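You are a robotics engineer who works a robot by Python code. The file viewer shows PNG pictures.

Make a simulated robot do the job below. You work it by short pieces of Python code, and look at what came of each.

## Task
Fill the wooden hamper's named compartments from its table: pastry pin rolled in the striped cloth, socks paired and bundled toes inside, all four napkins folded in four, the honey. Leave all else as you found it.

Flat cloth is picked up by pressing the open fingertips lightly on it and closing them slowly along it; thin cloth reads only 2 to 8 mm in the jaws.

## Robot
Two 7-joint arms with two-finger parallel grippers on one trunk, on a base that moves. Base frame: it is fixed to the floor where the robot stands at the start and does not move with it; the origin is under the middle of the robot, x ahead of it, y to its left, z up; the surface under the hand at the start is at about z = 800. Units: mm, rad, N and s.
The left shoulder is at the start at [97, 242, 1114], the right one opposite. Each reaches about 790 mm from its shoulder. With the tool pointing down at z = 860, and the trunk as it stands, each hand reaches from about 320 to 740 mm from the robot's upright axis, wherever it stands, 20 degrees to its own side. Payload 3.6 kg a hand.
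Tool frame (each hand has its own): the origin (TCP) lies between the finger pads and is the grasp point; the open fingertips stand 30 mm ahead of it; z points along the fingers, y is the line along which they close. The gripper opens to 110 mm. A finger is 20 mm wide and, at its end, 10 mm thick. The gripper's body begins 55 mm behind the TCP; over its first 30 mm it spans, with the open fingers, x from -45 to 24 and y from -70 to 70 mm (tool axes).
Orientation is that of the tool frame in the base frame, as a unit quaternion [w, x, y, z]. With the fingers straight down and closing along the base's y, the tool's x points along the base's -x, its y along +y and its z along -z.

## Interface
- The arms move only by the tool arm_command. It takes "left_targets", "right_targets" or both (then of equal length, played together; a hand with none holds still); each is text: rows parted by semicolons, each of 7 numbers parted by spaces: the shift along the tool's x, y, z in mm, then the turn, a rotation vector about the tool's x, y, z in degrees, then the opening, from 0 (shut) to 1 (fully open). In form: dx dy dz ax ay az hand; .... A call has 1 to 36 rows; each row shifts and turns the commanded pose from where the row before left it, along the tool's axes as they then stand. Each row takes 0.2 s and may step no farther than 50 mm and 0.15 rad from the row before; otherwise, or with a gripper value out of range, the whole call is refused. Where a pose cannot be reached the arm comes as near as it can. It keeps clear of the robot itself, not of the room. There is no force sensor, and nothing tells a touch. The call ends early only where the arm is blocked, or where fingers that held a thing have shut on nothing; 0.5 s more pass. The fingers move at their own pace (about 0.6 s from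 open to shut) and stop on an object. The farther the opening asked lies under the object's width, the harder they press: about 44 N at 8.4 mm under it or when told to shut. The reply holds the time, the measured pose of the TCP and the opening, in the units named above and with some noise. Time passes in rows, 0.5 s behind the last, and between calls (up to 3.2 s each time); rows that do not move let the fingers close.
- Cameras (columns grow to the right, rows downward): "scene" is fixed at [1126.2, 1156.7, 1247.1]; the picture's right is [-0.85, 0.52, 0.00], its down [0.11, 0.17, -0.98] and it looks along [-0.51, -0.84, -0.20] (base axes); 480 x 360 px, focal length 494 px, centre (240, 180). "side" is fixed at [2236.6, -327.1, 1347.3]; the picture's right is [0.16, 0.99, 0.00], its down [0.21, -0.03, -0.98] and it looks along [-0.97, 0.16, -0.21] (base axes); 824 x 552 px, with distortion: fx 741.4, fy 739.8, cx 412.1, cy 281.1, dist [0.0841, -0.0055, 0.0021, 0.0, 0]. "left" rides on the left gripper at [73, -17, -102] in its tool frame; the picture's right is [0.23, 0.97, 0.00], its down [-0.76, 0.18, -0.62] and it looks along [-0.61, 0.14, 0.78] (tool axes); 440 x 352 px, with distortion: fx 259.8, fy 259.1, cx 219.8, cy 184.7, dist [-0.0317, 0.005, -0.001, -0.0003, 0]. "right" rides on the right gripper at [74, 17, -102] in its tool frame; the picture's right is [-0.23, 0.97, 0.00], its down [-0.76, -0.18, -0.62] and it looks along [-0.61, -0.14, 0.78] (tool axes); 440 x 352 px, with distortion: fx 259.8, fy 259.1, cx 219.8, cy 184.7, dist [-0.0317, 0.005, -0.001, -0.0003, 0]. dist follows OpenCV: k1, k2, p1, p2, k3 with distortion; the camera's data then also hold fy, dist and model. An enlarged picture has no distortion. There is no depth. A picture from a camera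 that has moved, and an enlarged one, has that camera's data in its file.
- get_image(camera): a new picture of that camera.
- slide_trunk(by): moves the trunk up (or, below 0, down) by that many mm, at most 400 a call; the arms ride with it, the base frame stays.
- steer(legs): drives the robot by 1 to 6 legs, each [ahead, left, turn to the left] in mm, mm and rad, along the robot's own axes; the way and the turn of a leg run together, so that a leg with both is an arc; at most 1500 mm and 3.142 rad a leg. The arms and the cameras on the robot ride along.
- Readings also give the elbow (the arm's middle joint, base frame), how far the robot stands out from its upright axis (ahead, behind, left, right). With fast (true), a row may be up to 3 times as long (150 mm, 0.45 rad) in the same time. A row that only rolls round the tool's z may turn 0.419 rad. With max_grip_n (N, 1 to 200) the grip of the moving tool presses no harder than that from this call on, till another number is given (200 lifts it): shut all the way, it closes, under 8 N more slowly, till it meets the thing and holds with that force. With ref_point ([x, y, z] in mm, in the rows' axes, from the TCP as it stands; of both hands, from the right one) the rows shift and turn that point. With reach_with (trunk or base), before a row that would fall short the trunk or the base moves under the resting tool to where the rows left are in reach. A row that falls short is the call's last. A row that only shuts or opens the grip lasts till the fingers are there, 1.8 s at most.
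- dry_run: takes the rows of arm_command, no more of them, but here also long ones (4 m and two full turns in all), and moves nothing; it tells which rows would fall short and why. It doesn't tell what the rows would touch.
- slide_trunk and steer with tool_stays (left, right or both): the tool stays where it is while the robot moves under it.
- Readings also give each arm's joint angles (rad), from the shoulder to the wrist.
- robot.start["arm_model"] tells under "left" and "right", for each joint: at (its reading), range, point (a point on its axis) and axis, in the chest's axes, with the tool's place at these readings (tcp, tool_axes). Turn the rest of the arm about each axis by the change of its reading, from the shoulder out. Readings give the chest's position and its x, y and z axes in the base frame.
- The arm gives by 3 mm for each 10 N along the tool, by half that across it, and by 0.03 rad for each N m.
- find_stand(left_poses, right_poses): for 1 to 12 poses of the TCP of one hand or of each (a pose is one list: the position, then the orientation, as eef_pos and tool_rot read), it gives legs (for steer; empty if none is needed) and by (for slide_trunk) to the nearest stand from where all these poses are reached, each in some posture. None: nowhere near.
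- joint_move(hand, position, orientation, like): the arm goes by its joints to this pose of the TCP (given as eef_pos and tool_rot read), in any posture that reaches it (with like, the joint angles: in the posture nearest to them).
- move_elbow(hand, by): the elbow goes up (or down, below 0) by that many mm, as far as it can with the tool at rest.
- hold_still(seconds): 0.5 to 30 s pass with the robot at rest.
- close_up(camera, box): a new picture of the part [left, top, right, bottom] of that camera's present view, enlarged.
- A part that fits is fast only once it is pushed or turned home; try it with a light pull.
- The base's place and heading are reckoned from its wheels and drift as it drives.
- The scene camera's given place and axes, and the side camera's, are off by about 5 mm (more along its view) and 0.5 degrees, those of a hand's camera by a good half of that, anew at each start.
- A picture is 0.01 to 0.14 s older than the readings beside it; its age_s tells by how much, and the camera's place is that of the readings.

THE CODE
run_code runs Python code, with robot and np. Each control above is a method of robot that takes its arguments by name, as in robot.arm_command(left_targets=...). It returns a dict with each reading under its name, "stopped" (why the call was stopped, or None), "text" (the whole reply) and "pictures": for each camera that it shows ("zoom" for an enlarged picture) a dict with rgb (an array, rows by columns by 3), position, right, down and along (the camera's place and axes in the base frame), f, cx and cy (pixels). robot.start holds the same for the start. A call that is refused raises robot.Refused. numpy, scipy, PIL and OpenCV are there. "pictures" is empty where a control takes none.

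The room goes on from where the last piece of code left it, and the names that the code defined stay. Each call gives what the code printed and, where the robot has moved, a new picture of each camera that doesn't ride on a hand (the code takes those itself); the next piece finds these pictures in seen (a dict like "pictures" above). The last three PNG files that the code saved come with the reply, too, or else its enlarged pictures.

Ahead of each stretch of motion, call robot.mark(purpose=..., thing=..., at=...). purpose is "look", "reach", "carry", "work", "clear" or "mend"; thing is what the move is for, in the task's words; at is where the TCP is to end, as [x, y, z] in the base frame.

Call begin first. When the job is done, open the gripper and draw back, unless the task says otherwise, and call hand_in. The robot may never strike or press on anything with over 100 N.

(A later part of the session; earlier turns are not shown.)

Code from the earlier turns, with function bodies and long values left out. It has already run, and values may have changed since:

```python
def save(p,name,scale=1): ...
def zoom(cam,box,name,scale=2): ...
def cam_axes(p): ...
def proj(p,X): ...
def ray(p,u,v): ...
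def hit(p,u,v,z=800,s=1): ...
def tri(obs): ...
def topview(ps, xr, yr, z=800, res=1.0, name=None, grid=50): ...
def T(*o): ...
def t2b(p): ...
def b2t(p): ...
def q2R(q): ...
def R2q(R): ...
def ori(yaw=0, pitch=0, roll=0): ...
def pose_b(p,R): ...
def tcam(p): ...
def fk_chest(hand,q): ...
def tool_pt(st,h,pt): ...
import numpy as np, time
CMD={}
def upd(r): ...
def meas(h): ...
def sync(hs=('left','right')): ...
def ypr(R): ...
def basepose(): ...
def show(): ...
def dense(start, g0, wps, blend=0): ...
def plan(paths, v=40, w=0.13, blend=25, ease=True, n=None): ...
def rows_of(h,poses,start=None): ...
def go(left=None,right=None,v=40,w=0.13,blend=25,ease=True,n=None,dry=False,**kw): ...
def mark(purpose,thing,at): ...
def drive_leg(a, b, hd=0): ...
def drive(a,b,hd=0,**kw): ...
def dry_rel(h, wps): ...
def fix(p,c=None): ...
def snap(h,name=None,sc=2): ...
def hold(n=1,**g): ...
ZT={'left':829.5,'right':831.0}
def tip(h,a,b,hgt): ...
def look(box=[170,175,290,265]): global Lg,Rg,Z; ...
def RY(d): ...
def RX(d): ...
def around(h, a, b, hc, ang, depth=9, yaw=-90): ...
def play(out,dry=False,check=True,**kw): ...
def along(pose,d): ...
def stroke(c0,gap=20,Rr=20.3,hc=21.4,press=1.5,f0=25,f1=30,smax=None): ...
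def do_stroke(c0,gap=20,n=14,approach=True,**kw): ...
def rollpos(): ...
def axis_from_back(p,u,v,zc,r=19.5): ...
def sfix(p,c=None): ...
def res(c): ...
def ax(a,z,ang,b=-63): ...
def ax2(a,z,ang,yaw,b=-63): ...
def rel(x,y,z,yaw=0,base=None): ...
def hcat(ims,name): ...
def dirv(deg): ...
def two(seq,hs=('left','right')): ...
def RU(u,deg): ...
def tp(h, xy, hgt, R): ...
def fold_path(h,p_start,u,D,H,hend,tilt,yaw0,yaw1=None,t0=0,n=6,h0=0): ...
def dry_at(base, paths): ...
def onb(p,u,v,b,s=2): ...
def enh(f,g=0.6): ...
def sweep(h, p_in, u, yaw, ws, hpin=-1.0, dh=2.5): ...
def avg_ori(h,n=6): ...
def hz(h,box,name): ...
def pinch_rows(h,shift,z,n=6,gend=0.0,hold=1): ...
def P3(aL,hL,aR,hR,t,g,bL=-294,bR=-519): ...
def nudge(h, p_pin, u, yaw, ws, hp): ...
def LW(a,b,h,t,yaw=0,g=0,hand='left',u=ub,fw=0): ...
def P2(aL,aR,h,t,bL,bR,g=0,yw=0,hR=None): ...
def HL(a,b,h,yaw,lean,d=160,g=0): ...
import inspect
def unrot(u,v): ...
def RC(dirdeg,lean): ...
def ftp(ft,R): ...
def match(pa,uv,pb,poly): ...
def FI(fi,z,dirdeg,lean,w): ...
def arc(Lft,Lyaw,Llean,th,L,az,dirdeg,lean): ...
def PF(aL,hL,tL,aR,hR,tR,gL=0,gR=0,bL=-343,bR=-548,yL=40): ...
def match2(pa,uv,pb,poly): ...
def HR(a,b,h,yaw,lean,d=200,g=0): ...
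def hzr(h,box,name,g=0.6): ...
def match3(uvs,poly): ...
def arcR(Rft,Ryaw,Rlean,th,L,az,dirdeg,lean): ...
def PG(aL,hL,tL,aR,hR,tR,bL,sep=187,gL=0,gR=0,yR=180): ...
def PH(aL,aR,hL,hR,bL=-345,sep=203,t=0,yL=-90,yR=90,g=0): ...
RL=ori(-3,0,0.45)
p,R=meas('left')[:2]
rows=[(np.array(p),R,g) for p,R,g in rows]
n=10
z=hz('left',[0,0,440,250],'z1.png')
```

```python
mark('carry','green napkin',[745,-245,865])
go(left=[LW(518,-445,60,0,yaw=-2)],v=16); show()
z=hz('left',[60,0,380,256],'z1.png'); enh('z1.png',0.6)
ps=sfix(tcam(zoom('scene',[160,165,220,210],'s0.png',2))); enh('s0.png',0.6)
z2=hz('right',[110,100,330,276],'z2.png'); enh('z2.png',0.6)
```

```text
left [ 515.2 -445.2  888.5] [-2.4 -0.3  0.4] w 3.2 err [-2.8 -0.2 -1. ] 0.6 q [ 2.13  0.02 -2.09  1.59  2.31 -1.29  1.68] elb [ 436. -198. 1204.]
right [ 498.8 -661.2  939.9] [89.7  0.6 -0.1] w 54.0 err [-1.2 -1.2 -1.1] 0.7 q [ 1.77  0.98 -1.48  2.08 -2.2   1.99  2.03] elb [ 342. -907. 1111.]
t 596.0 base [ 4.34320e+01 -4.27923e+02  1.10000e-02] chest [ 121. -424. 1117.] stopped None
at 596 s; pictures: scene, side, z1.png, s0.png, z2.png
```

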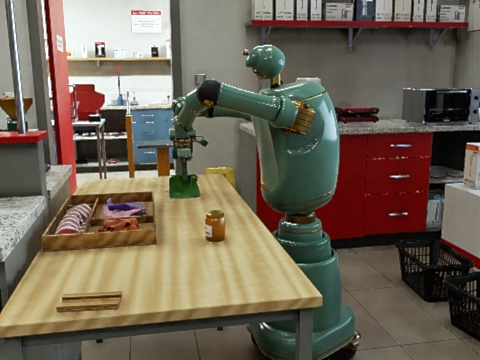

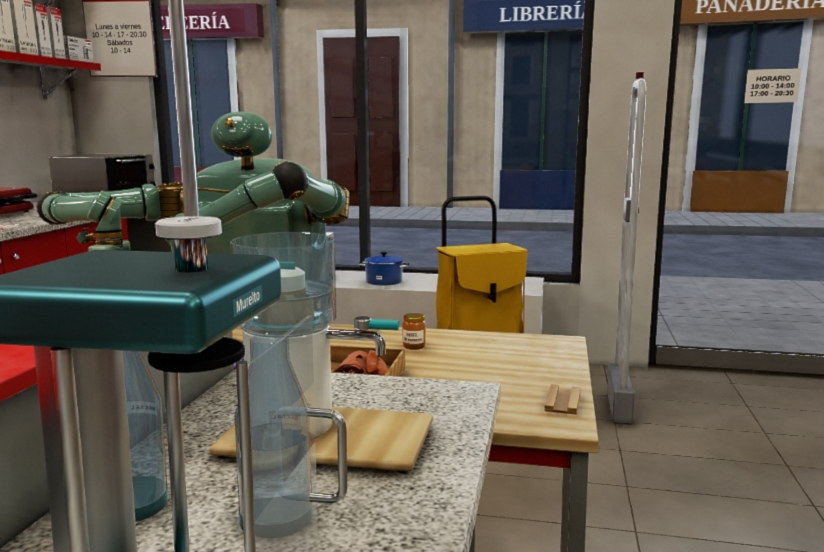

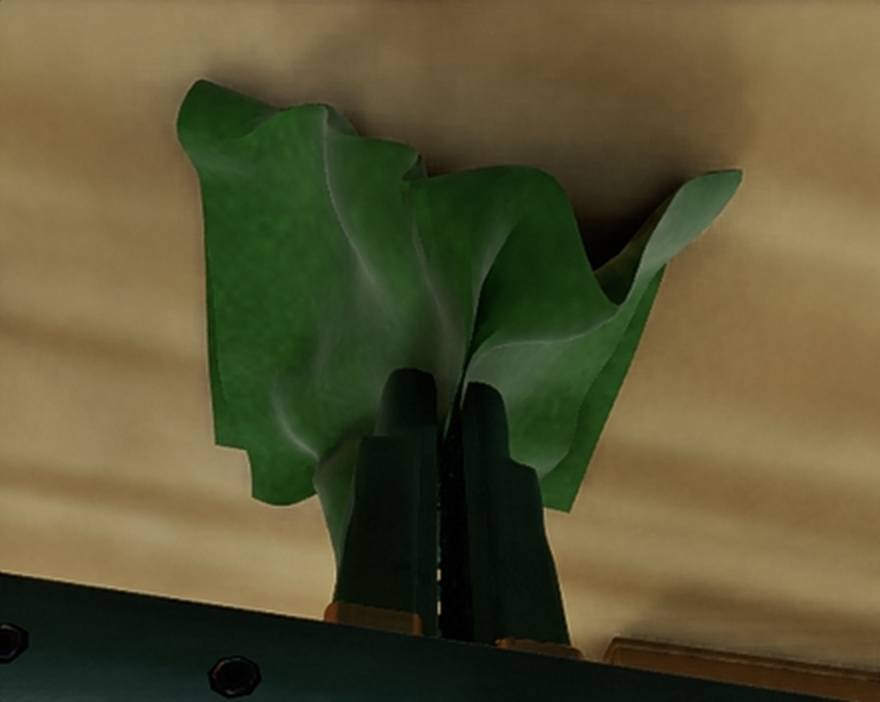

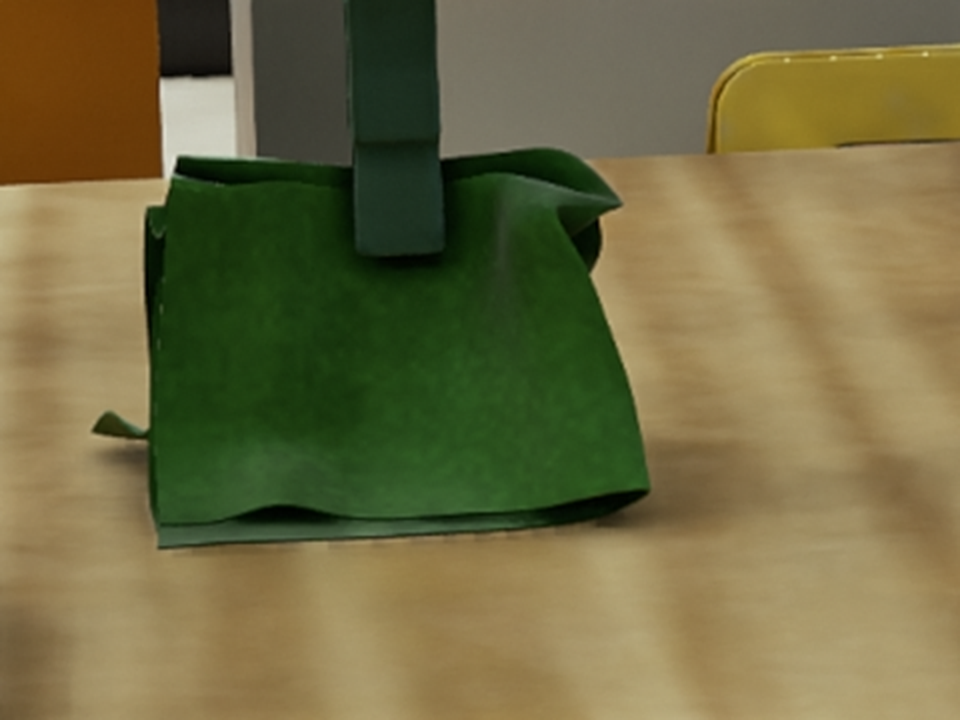

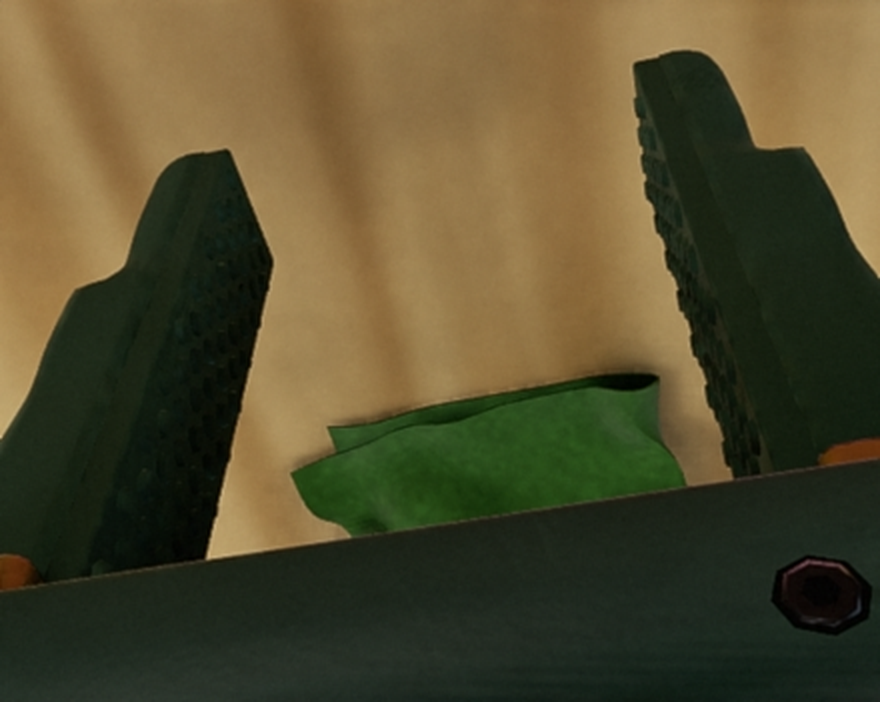

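```python
path=[LW(535,-445,118,0),LW(640,-435,124,0,fw=-6),LW(736,-405,112,2,fw=-13)]
go(left=path,v=26,w=0.11,blend=25); show()
pl=snap('left','l0')
ps=sfix(tcam(zoom('scene',[100,150,190,218],'s0.png',2))); enh('s0.png',0.7)
```

```text
left [ 726.5 -405.   939.6] [-0.2 12.9 -1.6] w 3.2 err [-2.7 -1.1 -1.1] 0.4 q [ 1.95 -0.11 -1.99  0.64  2.33 -1.48  1.13] elb [ 443. -239. 1149.]
right [ 498.9 -661.3  939.7] [89.7  0.6 -0.1] w 54.0 err [-1.1 -1.3 -1.3] 0.7 q [ 1.77  0.98 -1.48  2.08 -2.2   1.99  2.03] elb [ 342. -907. 1111.]
t 599.0 base [ 4.34320e+01 -4.27923e+02  1.10000e-02] chest [ 121. -424. 1117.] stopped None
at 599 s; pictures: scene, side, l0.png, s0.png
```

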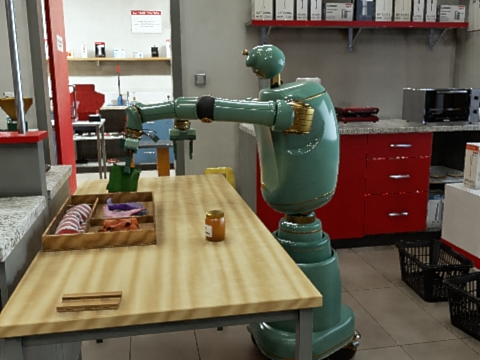

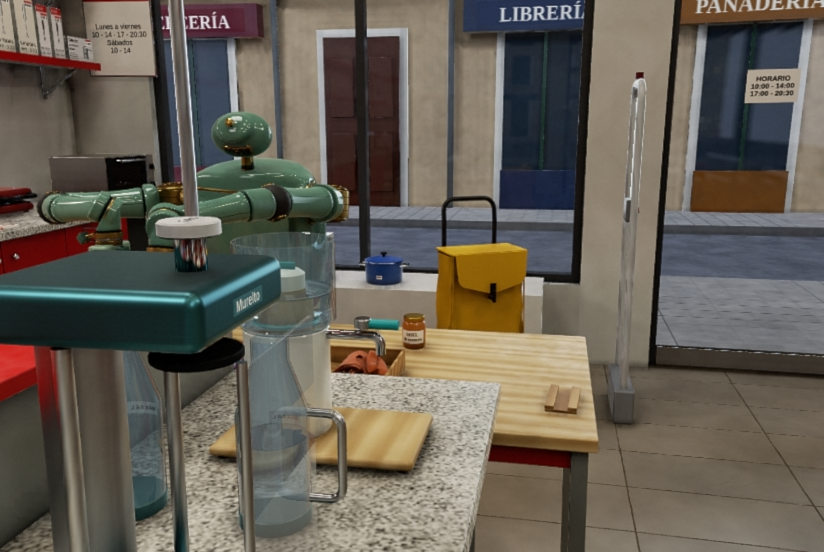

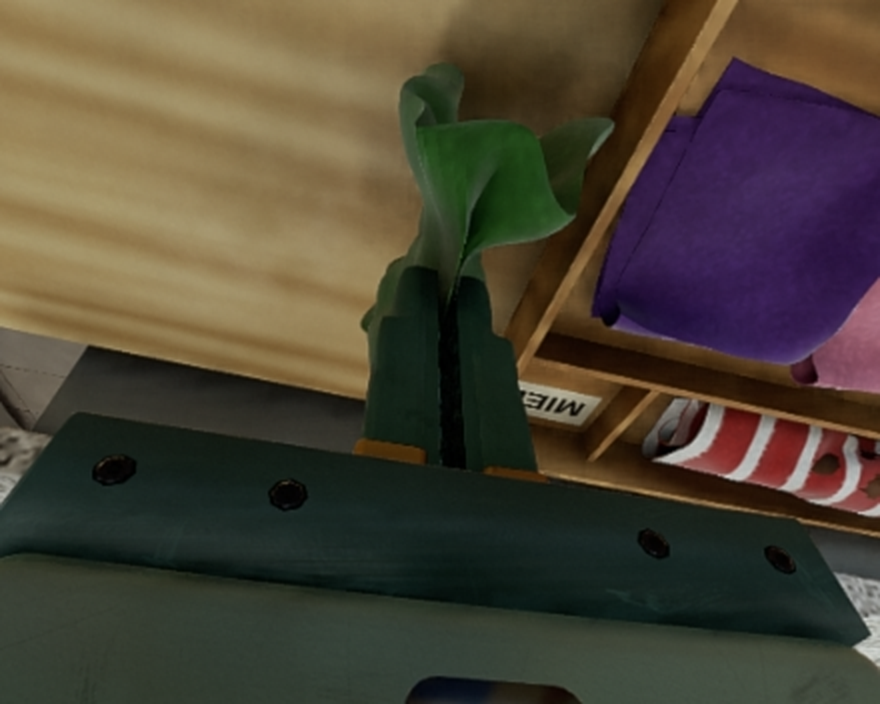

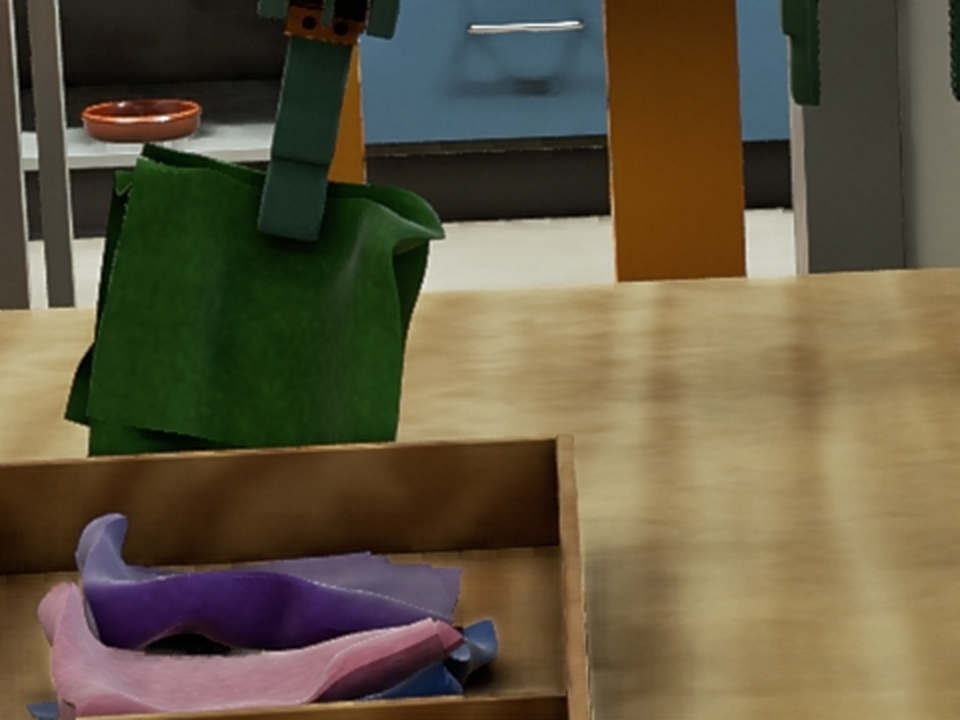

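```python
path=[LW(733,-355,92,7,fw=-11),LW(733,-300,73,14,fw=-10),LW(733,-260,50,20,fw=-10),LW(733,-238,35,24,fw=-10)]
mark('carry','green napkin',path[-1][0])
go(left=path,v=20,w=0.11,blend=15); show()
pl=snap('left','l0')
ps=sfix(tcam(zoom('scene',[100,185,165,234],'s0.png',2))); enh('s0.png',0.7)
topview([pl],(620,880),(-400,-100),822,0.5,'t0.png')
```

```text
left [ 726.  -226.3  860.5] [ -0.5  10.  -23.7] w 3.2 err [-2.2 -0.5 -1. ] 0.5 q [ 1.73  0.47 -1.78  0.9   2.38 -1.24  0.58] elb [ 426.  -63. 1091.]
right [ 498.9 -661.2  939.7] [89.7  0.6 -0.1] w 54.0 err [-1.1 -1.2 -1.3] 0.7 q [ 1.77  0.98 -1.48  2.08 -2.2   1.99  2.03] elb [ 342. -907. 1111.]
t 602.3 base [ 4.34320e+01 -4.27923e+02  1.10000e-02] chest [ 121. -424. 1117.] stopped None
at 602 s; pictures: scene, side, l0.png, s0.png, t0.png
```

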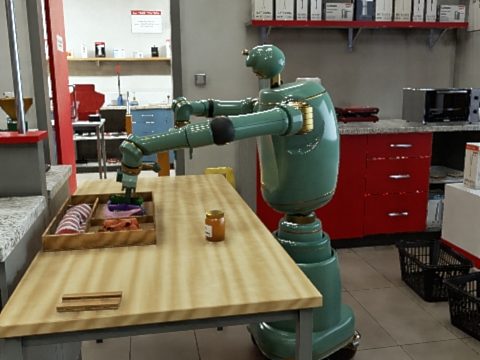

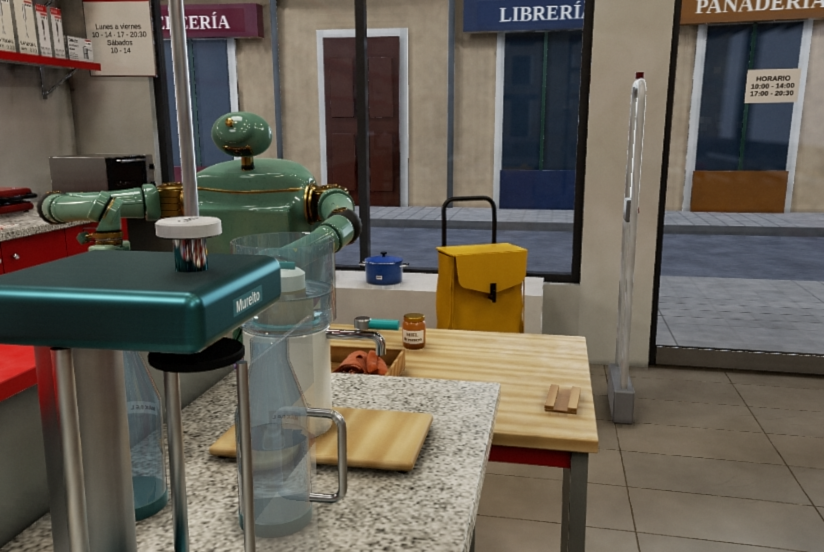

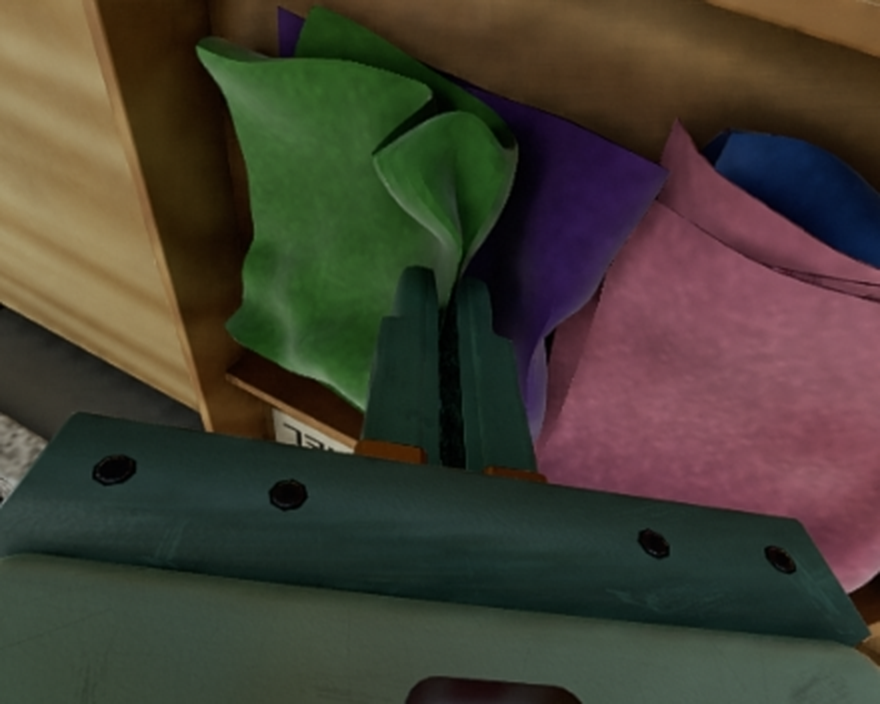

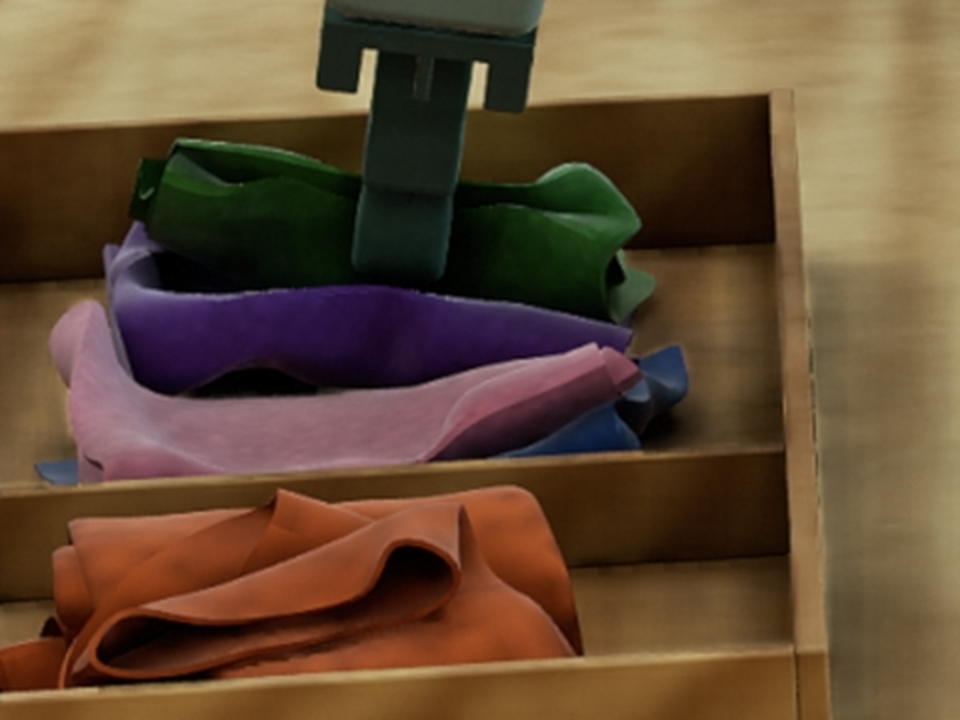

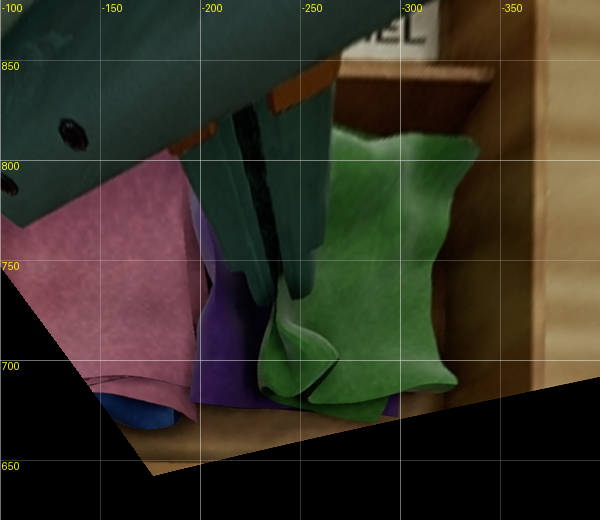

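```python
path=[LW(733,-233,34,33,fw=-10,g=0.0),LW(733,-226,40,34,fw=-10,g=0.13),LW(732,-212,52,34,fw=-10,g=0.23),LW(728,-197,76,30,fw=-10,g=0.3)]
mark('clear','green napkin',[680,-235,965])
go(left=path,v=11,w=0.1,blend=6)
go(left=[LW(680,-235,135,5,fw=-8,g=0.7)],v=30,w=0.11); show()
pl=snap('left','l0')
ps=sfix(tcam(zoom('scene',[100,185,165,234],'s0.png',2))); enh('s0.png',0.7)
topview([pl],(620,880),(-400,-40),822,0.5,'t0.png')
```

```text
left [ 674.9 -233.5  963.5] [ 0.1  7.9 -4.7] w 77.5 err [-0.9 -1.1 -0.6] 0.4 q [ 2.05  0.51 -1.89  1.3   2.26 -1.54  1.17] elb [ 414.  -50. 1178.]
right [ 498.8 -661.3  939.5] [89.7  0.6 -0.1] w 54.0 err [-1.2 -1.3 -1.5] 0.7 q [ 1.76  0.98 -1.49  2.08 -2.2   1.98  2.03] elb [ 342. -907. 1112.]
t 606.0 base [ 4.34320e+01 -4.27923e+02  1.10000e-02] chest [ 121. -424. 1118.] stopped None
at 606 s; pictures: scene, side, l0.png, s0.png, t0.png
```

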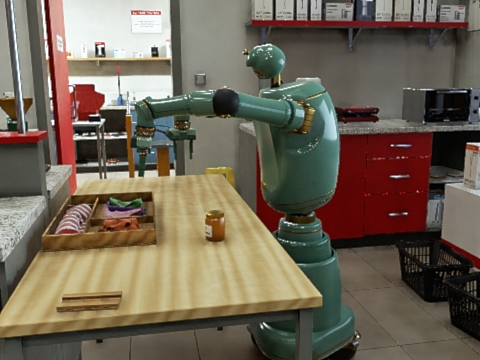

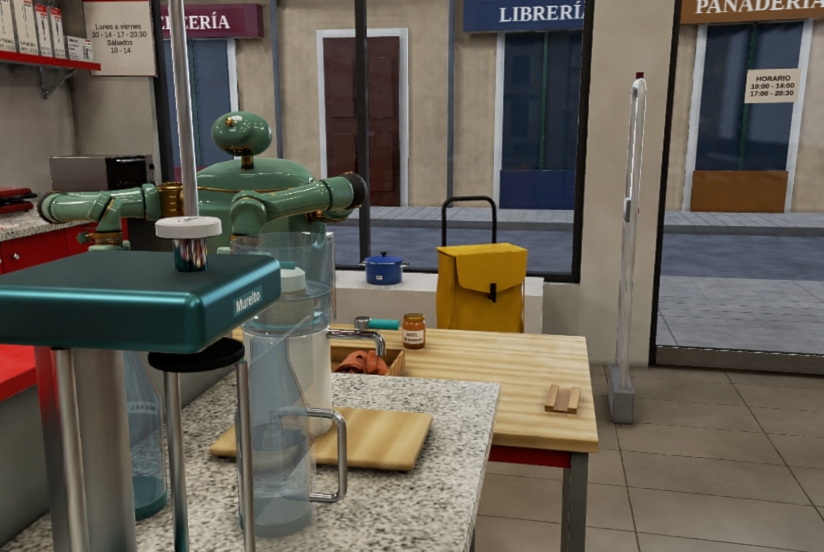

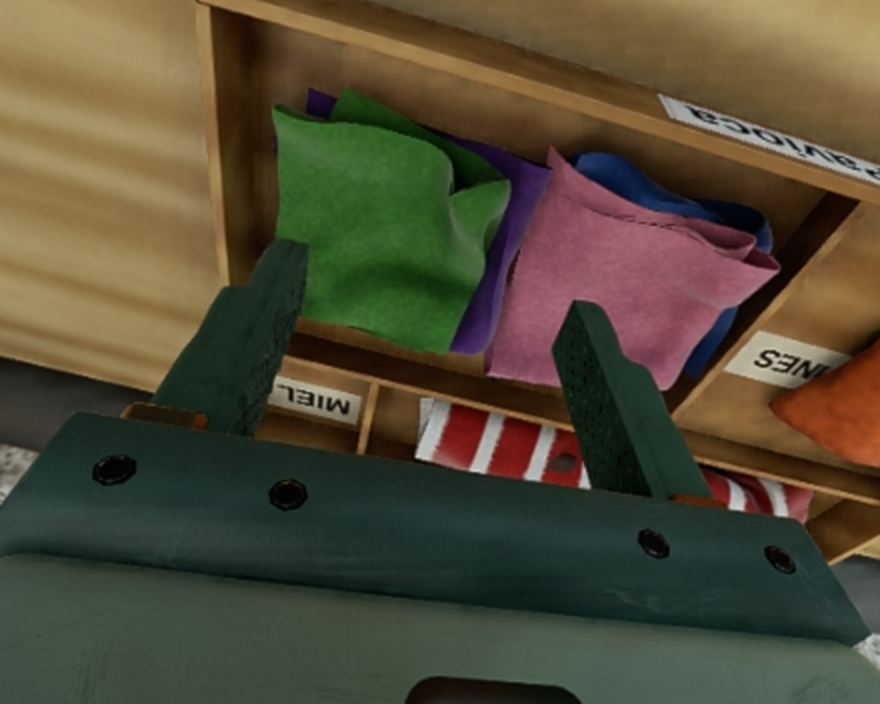

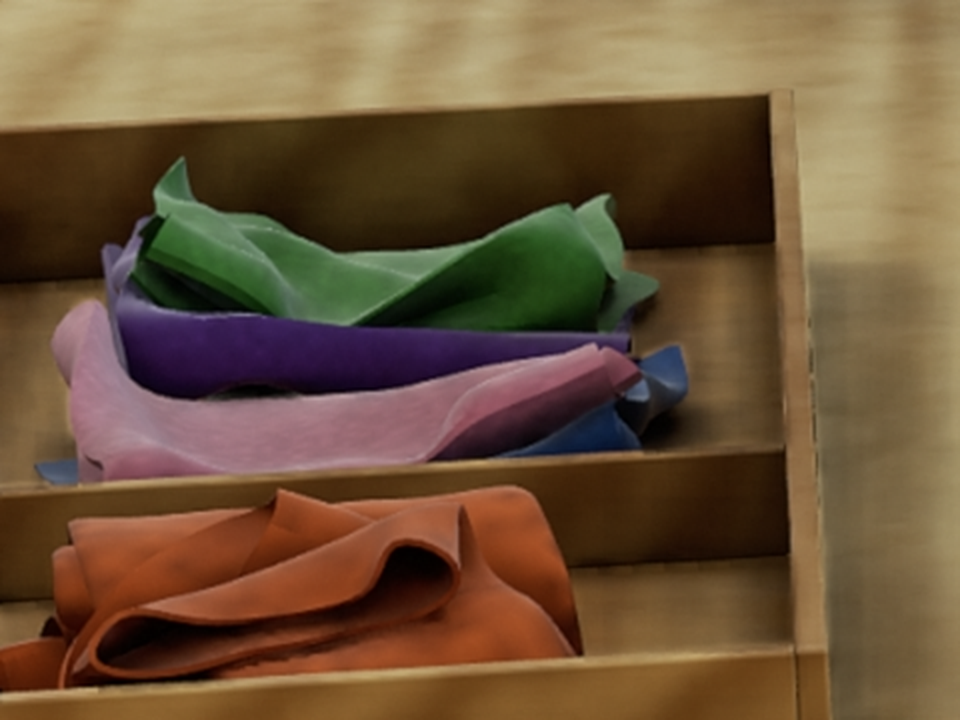

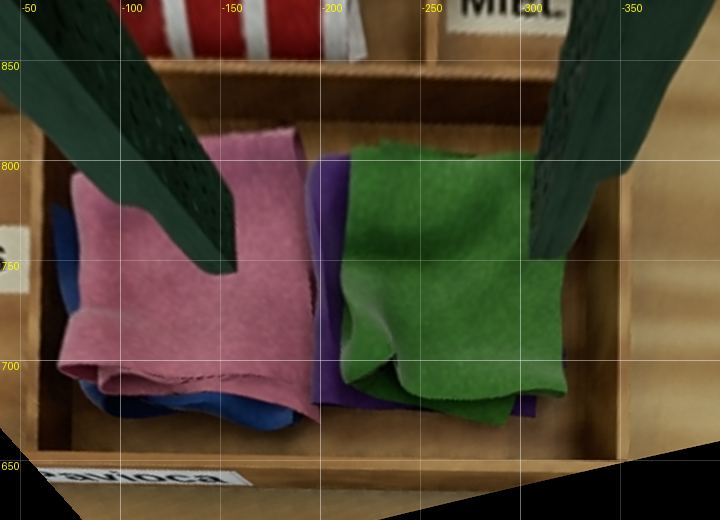

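```python
z=hz('left',[120,30,290,186],'z1.png'); enh('z1.png',0.7)
js=sfix(tcam(zoom('scene',[190,200,246,246],'s1.png',2)))
jd=tcam(zoom('side',[385,300,445,355],'s2.png',2))
print(robot.start.keys())
```

```text
dict_keys(['stopped', 'text', 'clock', 'left_eef_pos', 'left_tool_rot', 'left_gripper_width', 'left_joint angles', 'left_elbow', 'right_eef_pos', 'right_tool_rot', 'right_gripper_width', 'right_joint angles', 'right_elbow', 'trunk travel left (down, up)', 'robot x, y, heading', 'stands out', 'chest position', 'chest axes', 'pictures', 'arm_model'])
at 606 s; pictures: z1.png, s1.png, s2.png
```

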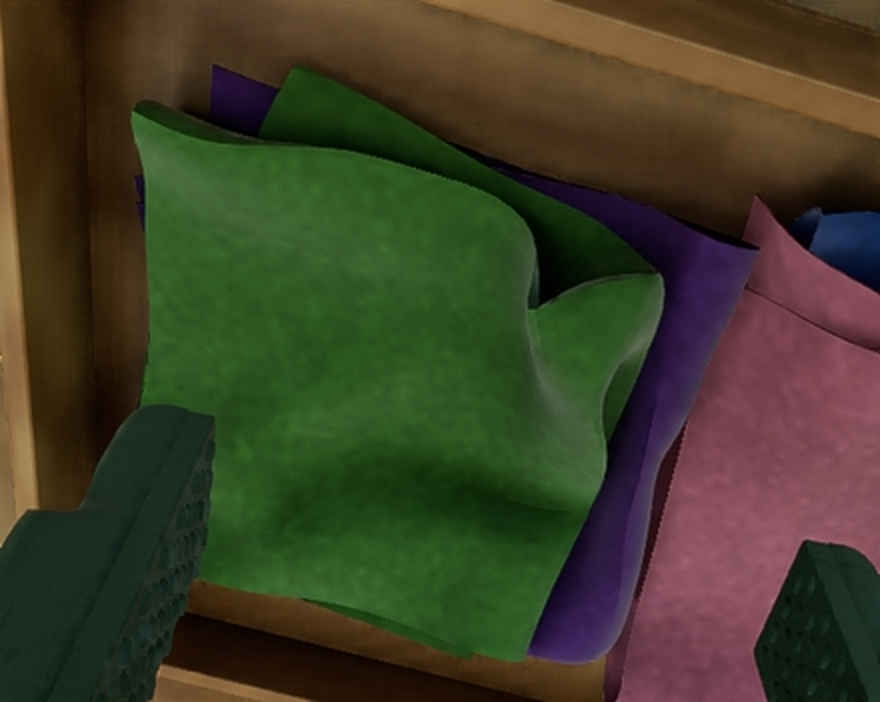

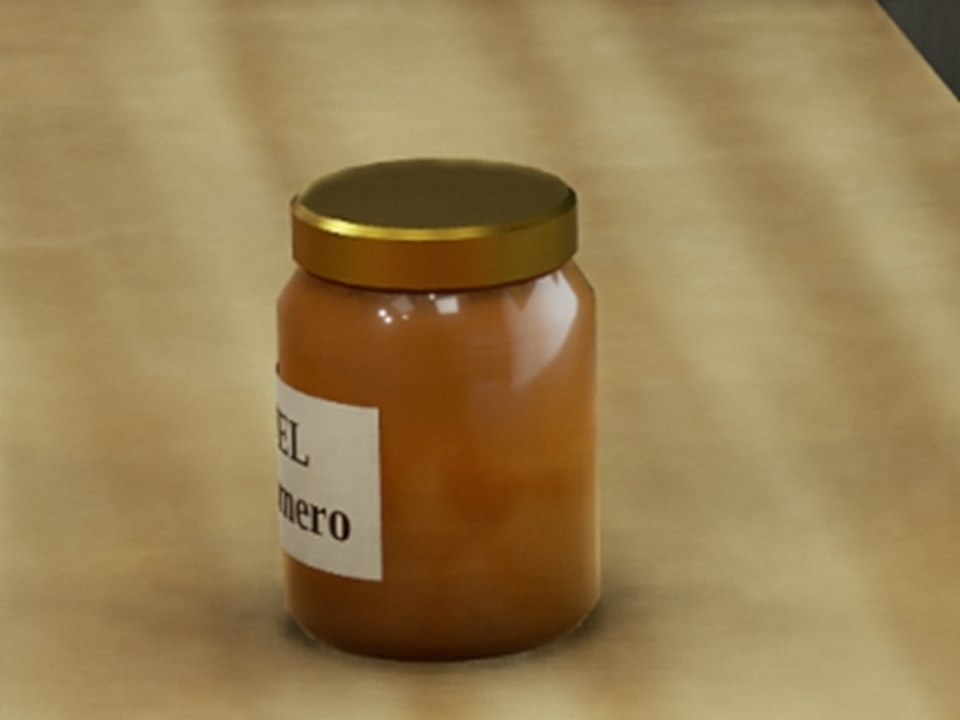

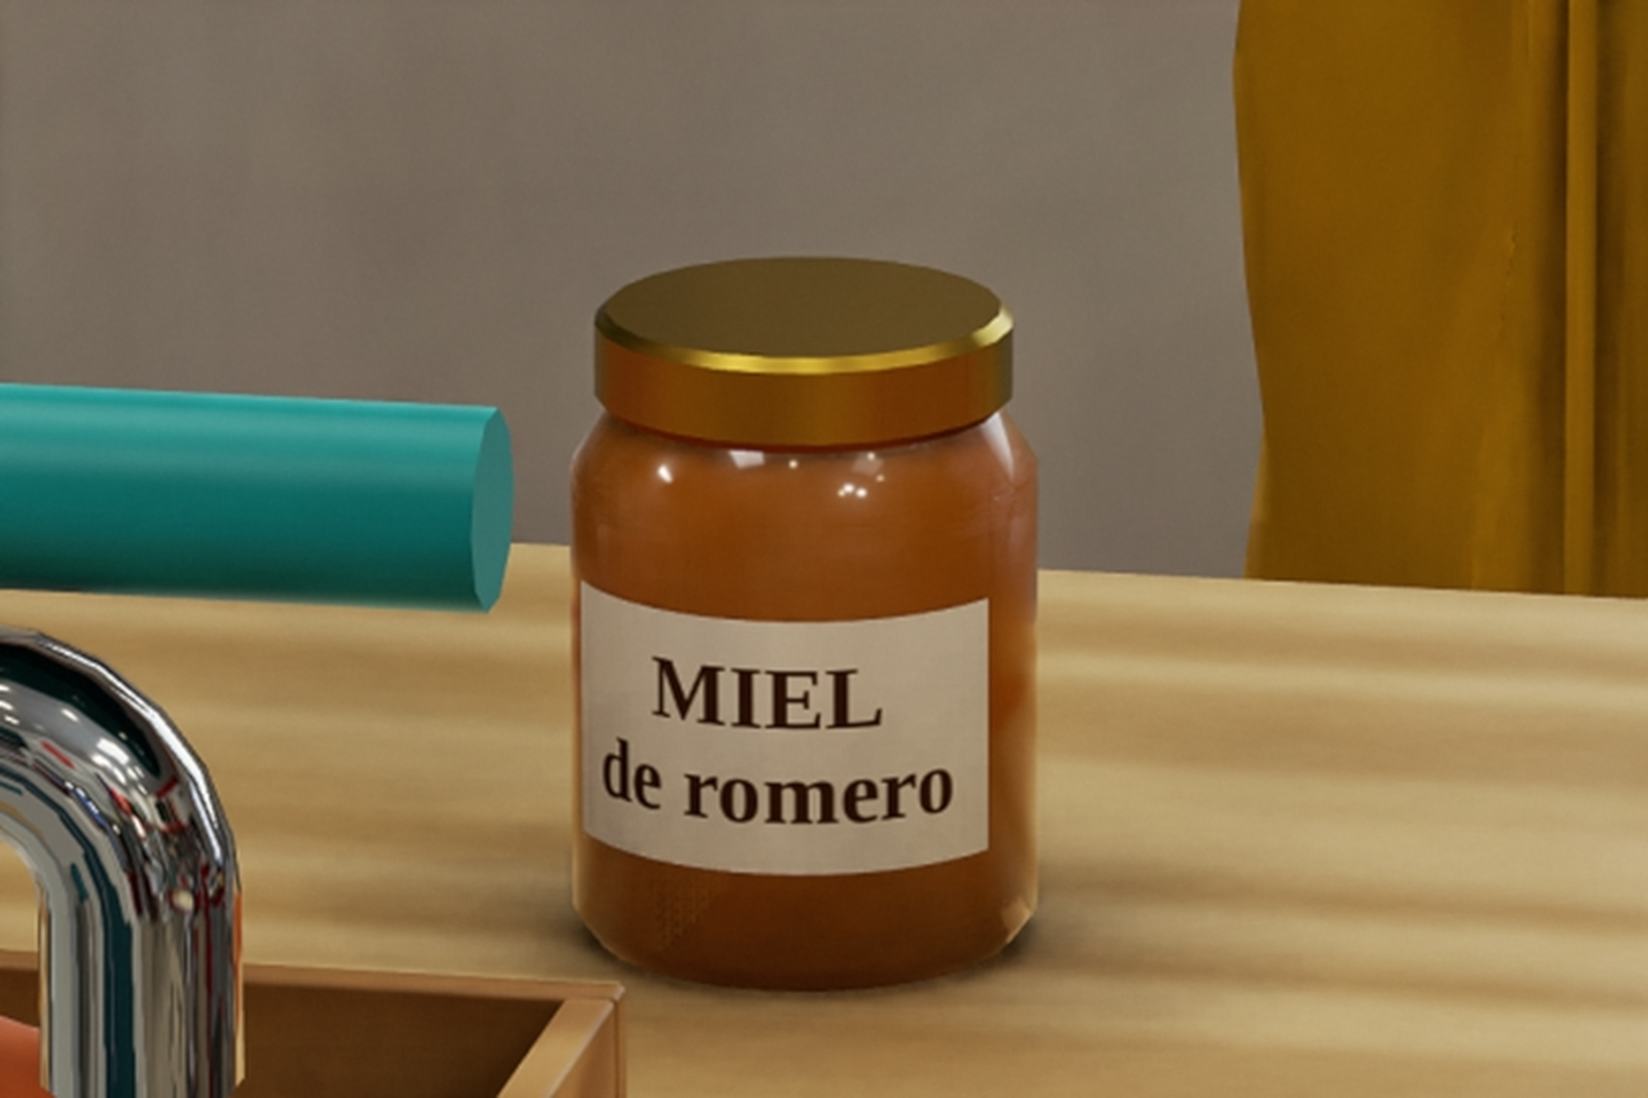

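```python
print(T((js,435/2,196/2),(jd,804/2,308/2)), hit(js,435,196,878,2))
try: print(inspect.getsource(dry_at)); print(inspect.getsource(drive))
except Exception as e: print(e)
def JG(xy,zbase,az,lean,back=0,up=0,g=0):
    R=RC(az,lean); d=R.apply([0,0,1]); ft=np.array([xy[0],xy[1],zbase+54+up])+(12-back)*d
    return (ftp(ft,R),R,g)
for ln in (35,45):
    print('here',ln); go(left=[JG((893,-301),806,-8,ln,up=90),JG((893,-301),806,-8,ln)],dry=True)
```

```text
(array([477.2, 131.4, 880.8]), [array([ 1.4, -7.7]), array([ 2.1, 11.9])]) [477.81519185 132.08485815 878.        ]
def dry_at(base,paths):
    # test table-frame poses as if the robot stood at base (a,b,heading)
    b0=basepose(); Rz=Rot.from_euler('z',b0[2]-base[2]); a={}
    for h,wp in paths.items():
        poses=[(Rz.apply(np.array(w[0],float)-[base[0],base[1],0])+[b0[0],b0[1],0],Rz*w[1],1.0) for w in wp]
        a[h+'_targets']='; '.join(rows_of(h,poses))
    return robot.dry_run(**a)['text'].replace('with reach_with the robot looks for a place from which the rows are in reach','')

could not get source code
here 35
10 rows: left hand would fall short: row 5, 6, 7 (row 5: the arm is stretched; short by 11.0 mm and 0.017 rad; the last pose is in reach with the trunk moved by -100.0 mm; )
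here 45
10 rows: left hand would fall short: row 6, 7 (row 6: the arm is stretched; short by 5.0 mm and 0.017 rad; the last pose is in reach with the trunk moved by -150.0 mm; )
at 606 s; pictures: scene, side
```

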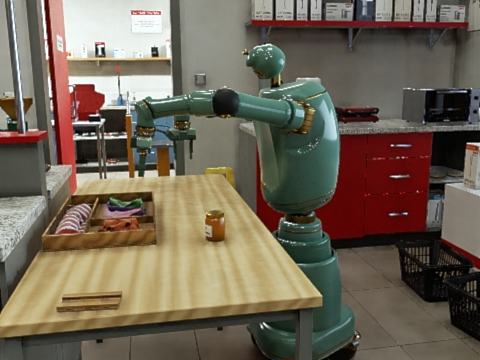

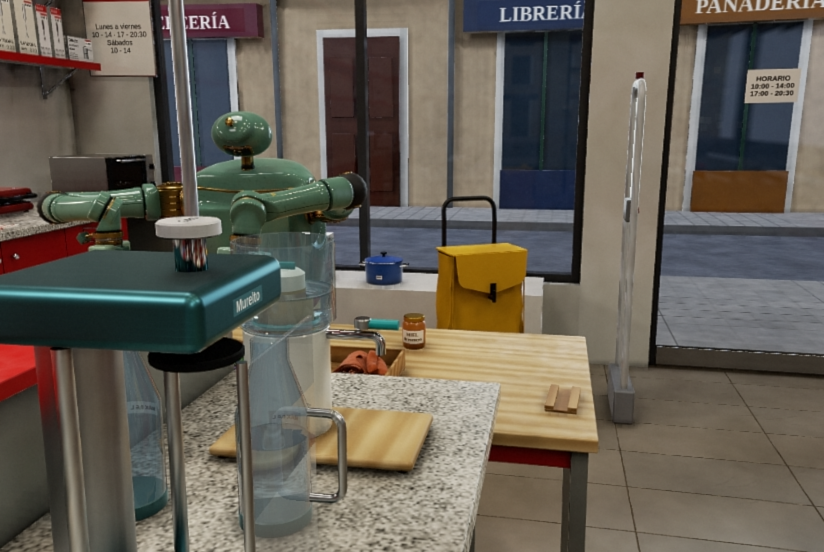

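```python
for base in [(60,-428,np.radians(-20)),(70,-428,np.radians(-24)),(45,-428,np.radians(-28))]:
    for ln in (35,42):
        wp=[JG((700,-200),806,-5,ln,up=120),JG((893,-301),806,-3,ln,up=75),JG((893,-301),806,-3,ln,up=-3)]
        print(base,ln,dry_at(base,{'left':wp}))
J=(474,131)
for az in (30,40):
    print('grasp',az); go(left=[JG(J,800,az,40,back=100,up=20,g=0.8),JG(J,800,az,40,g=0.8),JG(J,800,az,40,up=130,g=0.8)],dry=True)
sc=sfix(tcam(robot.get_image(camera='scene')['pictures']['scene']))
for uv in [(262,243),(340,247),(430,238)]: print(hit(sc,uv[0],uv[1],0,1).round())
r=robot.hold_still if False else None
print(robot.start['stands out'])
```

```text
(60, -428, np.float64(-0.3490658503988659)) 35 every row is in reach
(60, -428, np.float64(-0.3490658503988659)) 42 every row is in reach
(70, -428, np.float64(-0.4188790204786391)) 35 every row is in reach
(70, -428, np.float64(-0.4188790204786391)) 42 every row is in reach
(45, -428, np.float64(-0.4886921905584123)) 35 every row is in reach
(45, -428, np.float64(-0.4886921905584123)) 42 every row is in reach
grasp 30
19 rows: every row is in reach
grasp 40
18 rows: every row is in reach
[ -205. -2123.     0.]
[ -765. -1904.     0.]
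[-1555. -1960.     0.]
[520.0, 270.0, 470.0, 530.0]
at 606 s; pictures: scene, side
```

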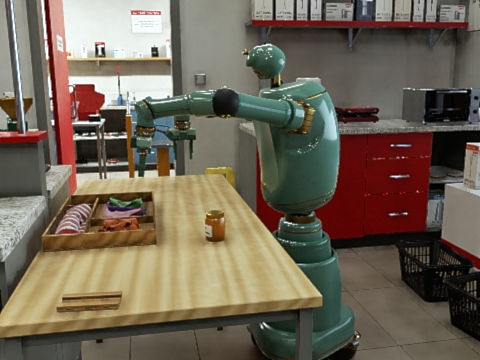

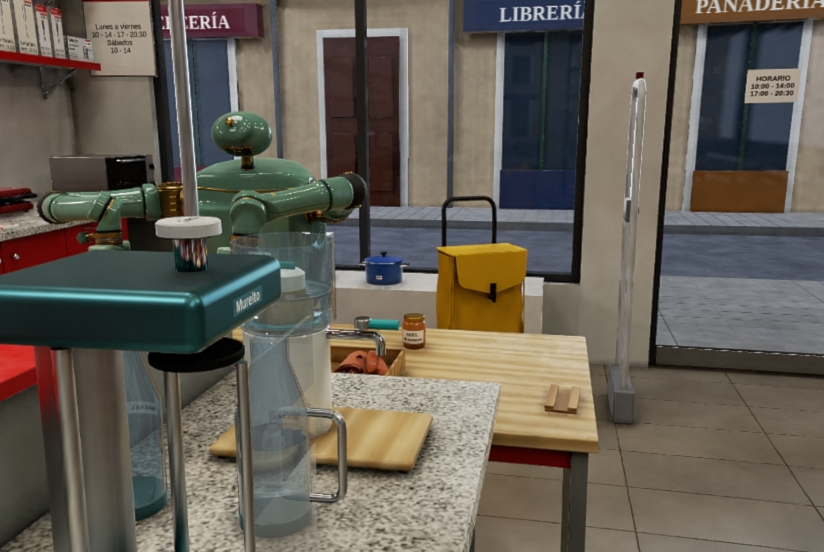

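```python
LN=36
wp=[(np.array([540,-70,985.]),RC(15,20),0.76),JG(J,800,30,LN,back=85,g=0.8)]
mark('reach','honey',JG(J,800,30,LN)[0])
go(left=wp,v=40,w=0.13,blend=50); show()
pl=snap('left','l0')
topview([pl],(420,530),(75,185),879,0.2,'t0.png',grid=10)
```

```text
left [421.1 100.7 937.2] [29.6 36.1  0.3] w 86.4 err [-0.4 -0.  -0.1] 0.3 q [ 2.39  2.03 -2.07  2.32  1.43 -1.61  1.33] elb [  47.  108. 1038.]
right [ 499.  -661.1  939.6] [90.   0.4 -0. ] w 54.0 err [-1.  -1.1 -1.4] 0.4 q [ 1.79  0.98 -1.52  2.08 -2.19  1.97  2.03] elb [ 343. -906. 1116.]
t 609.2 base [ 4.34320e+01 -4.27923e+02  1.10000e-02] chest [ 121. -424. 1118.] stopped None
at 609 s; pictures: scene, side, l0.png, t0.png
```

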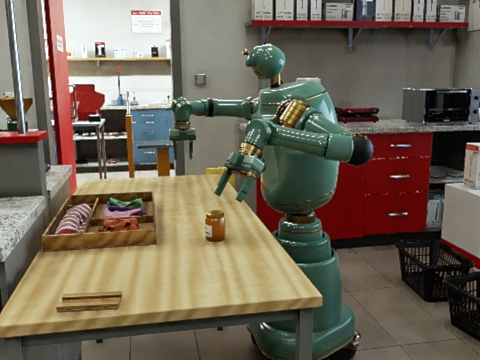

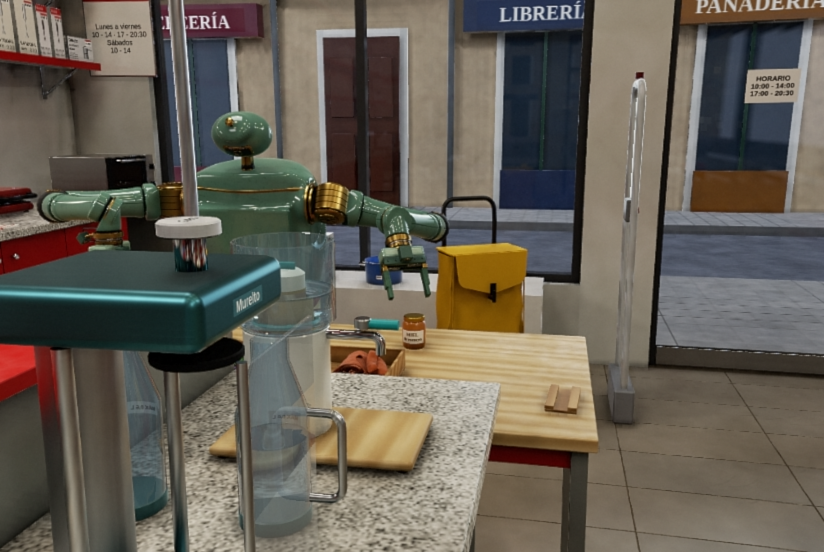

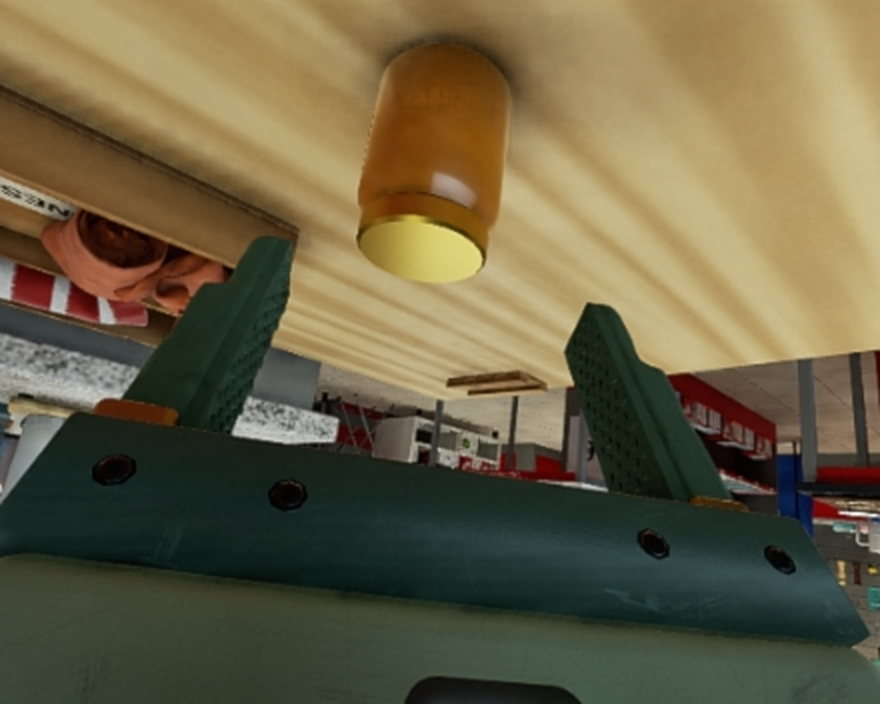

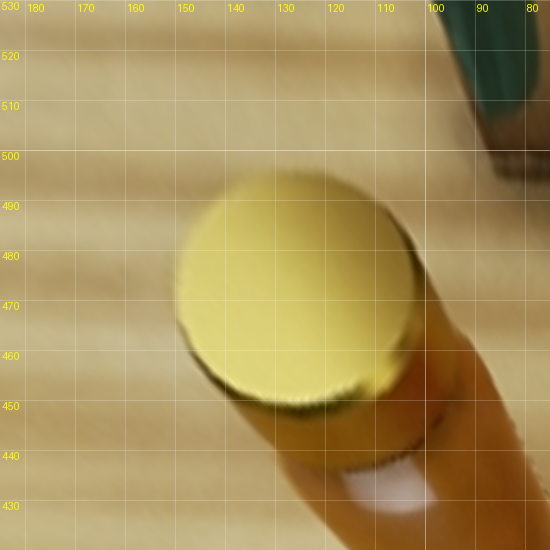

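```python
pb=hit(pl,448,43,801,2); o=np.array(pl['position']); u=(pb-o)[:2]; u/=np.linalg.norm(u); print('from the foot',pb[:2]+25*u)
J=(472.5,126)
go(left=[JG(J,800,30,LN,back=40,g=0.76),JG(J,800,30,LN,g=0.72)],v=26,blend=15)
p,R=CMD['left']
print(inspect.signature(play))
play({'left':[(p,R,0.0)]},max_grip_n=30); show()
pl=snap('left','l0')
js=sfix(tcam(zoom('scene',[185,180,261,246],'s1.png',2)))
```

```text
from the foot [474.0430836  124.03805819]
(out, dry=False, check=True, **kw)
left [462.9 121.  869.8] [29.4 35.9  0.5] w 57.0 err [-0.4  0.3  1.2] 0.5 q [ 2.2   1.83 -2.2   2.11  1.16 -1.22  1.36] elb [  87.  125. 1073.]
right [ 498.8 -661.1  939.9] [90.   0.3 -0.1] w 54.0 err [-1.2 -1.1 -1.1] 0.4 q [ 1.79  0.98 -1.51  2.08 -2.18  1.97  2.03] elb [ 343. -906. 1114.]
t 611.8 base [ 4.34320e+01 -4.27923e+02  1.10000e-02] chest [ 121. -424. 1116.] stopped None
at 612 s; pictures: scene, side, l0.png, s1.png
```

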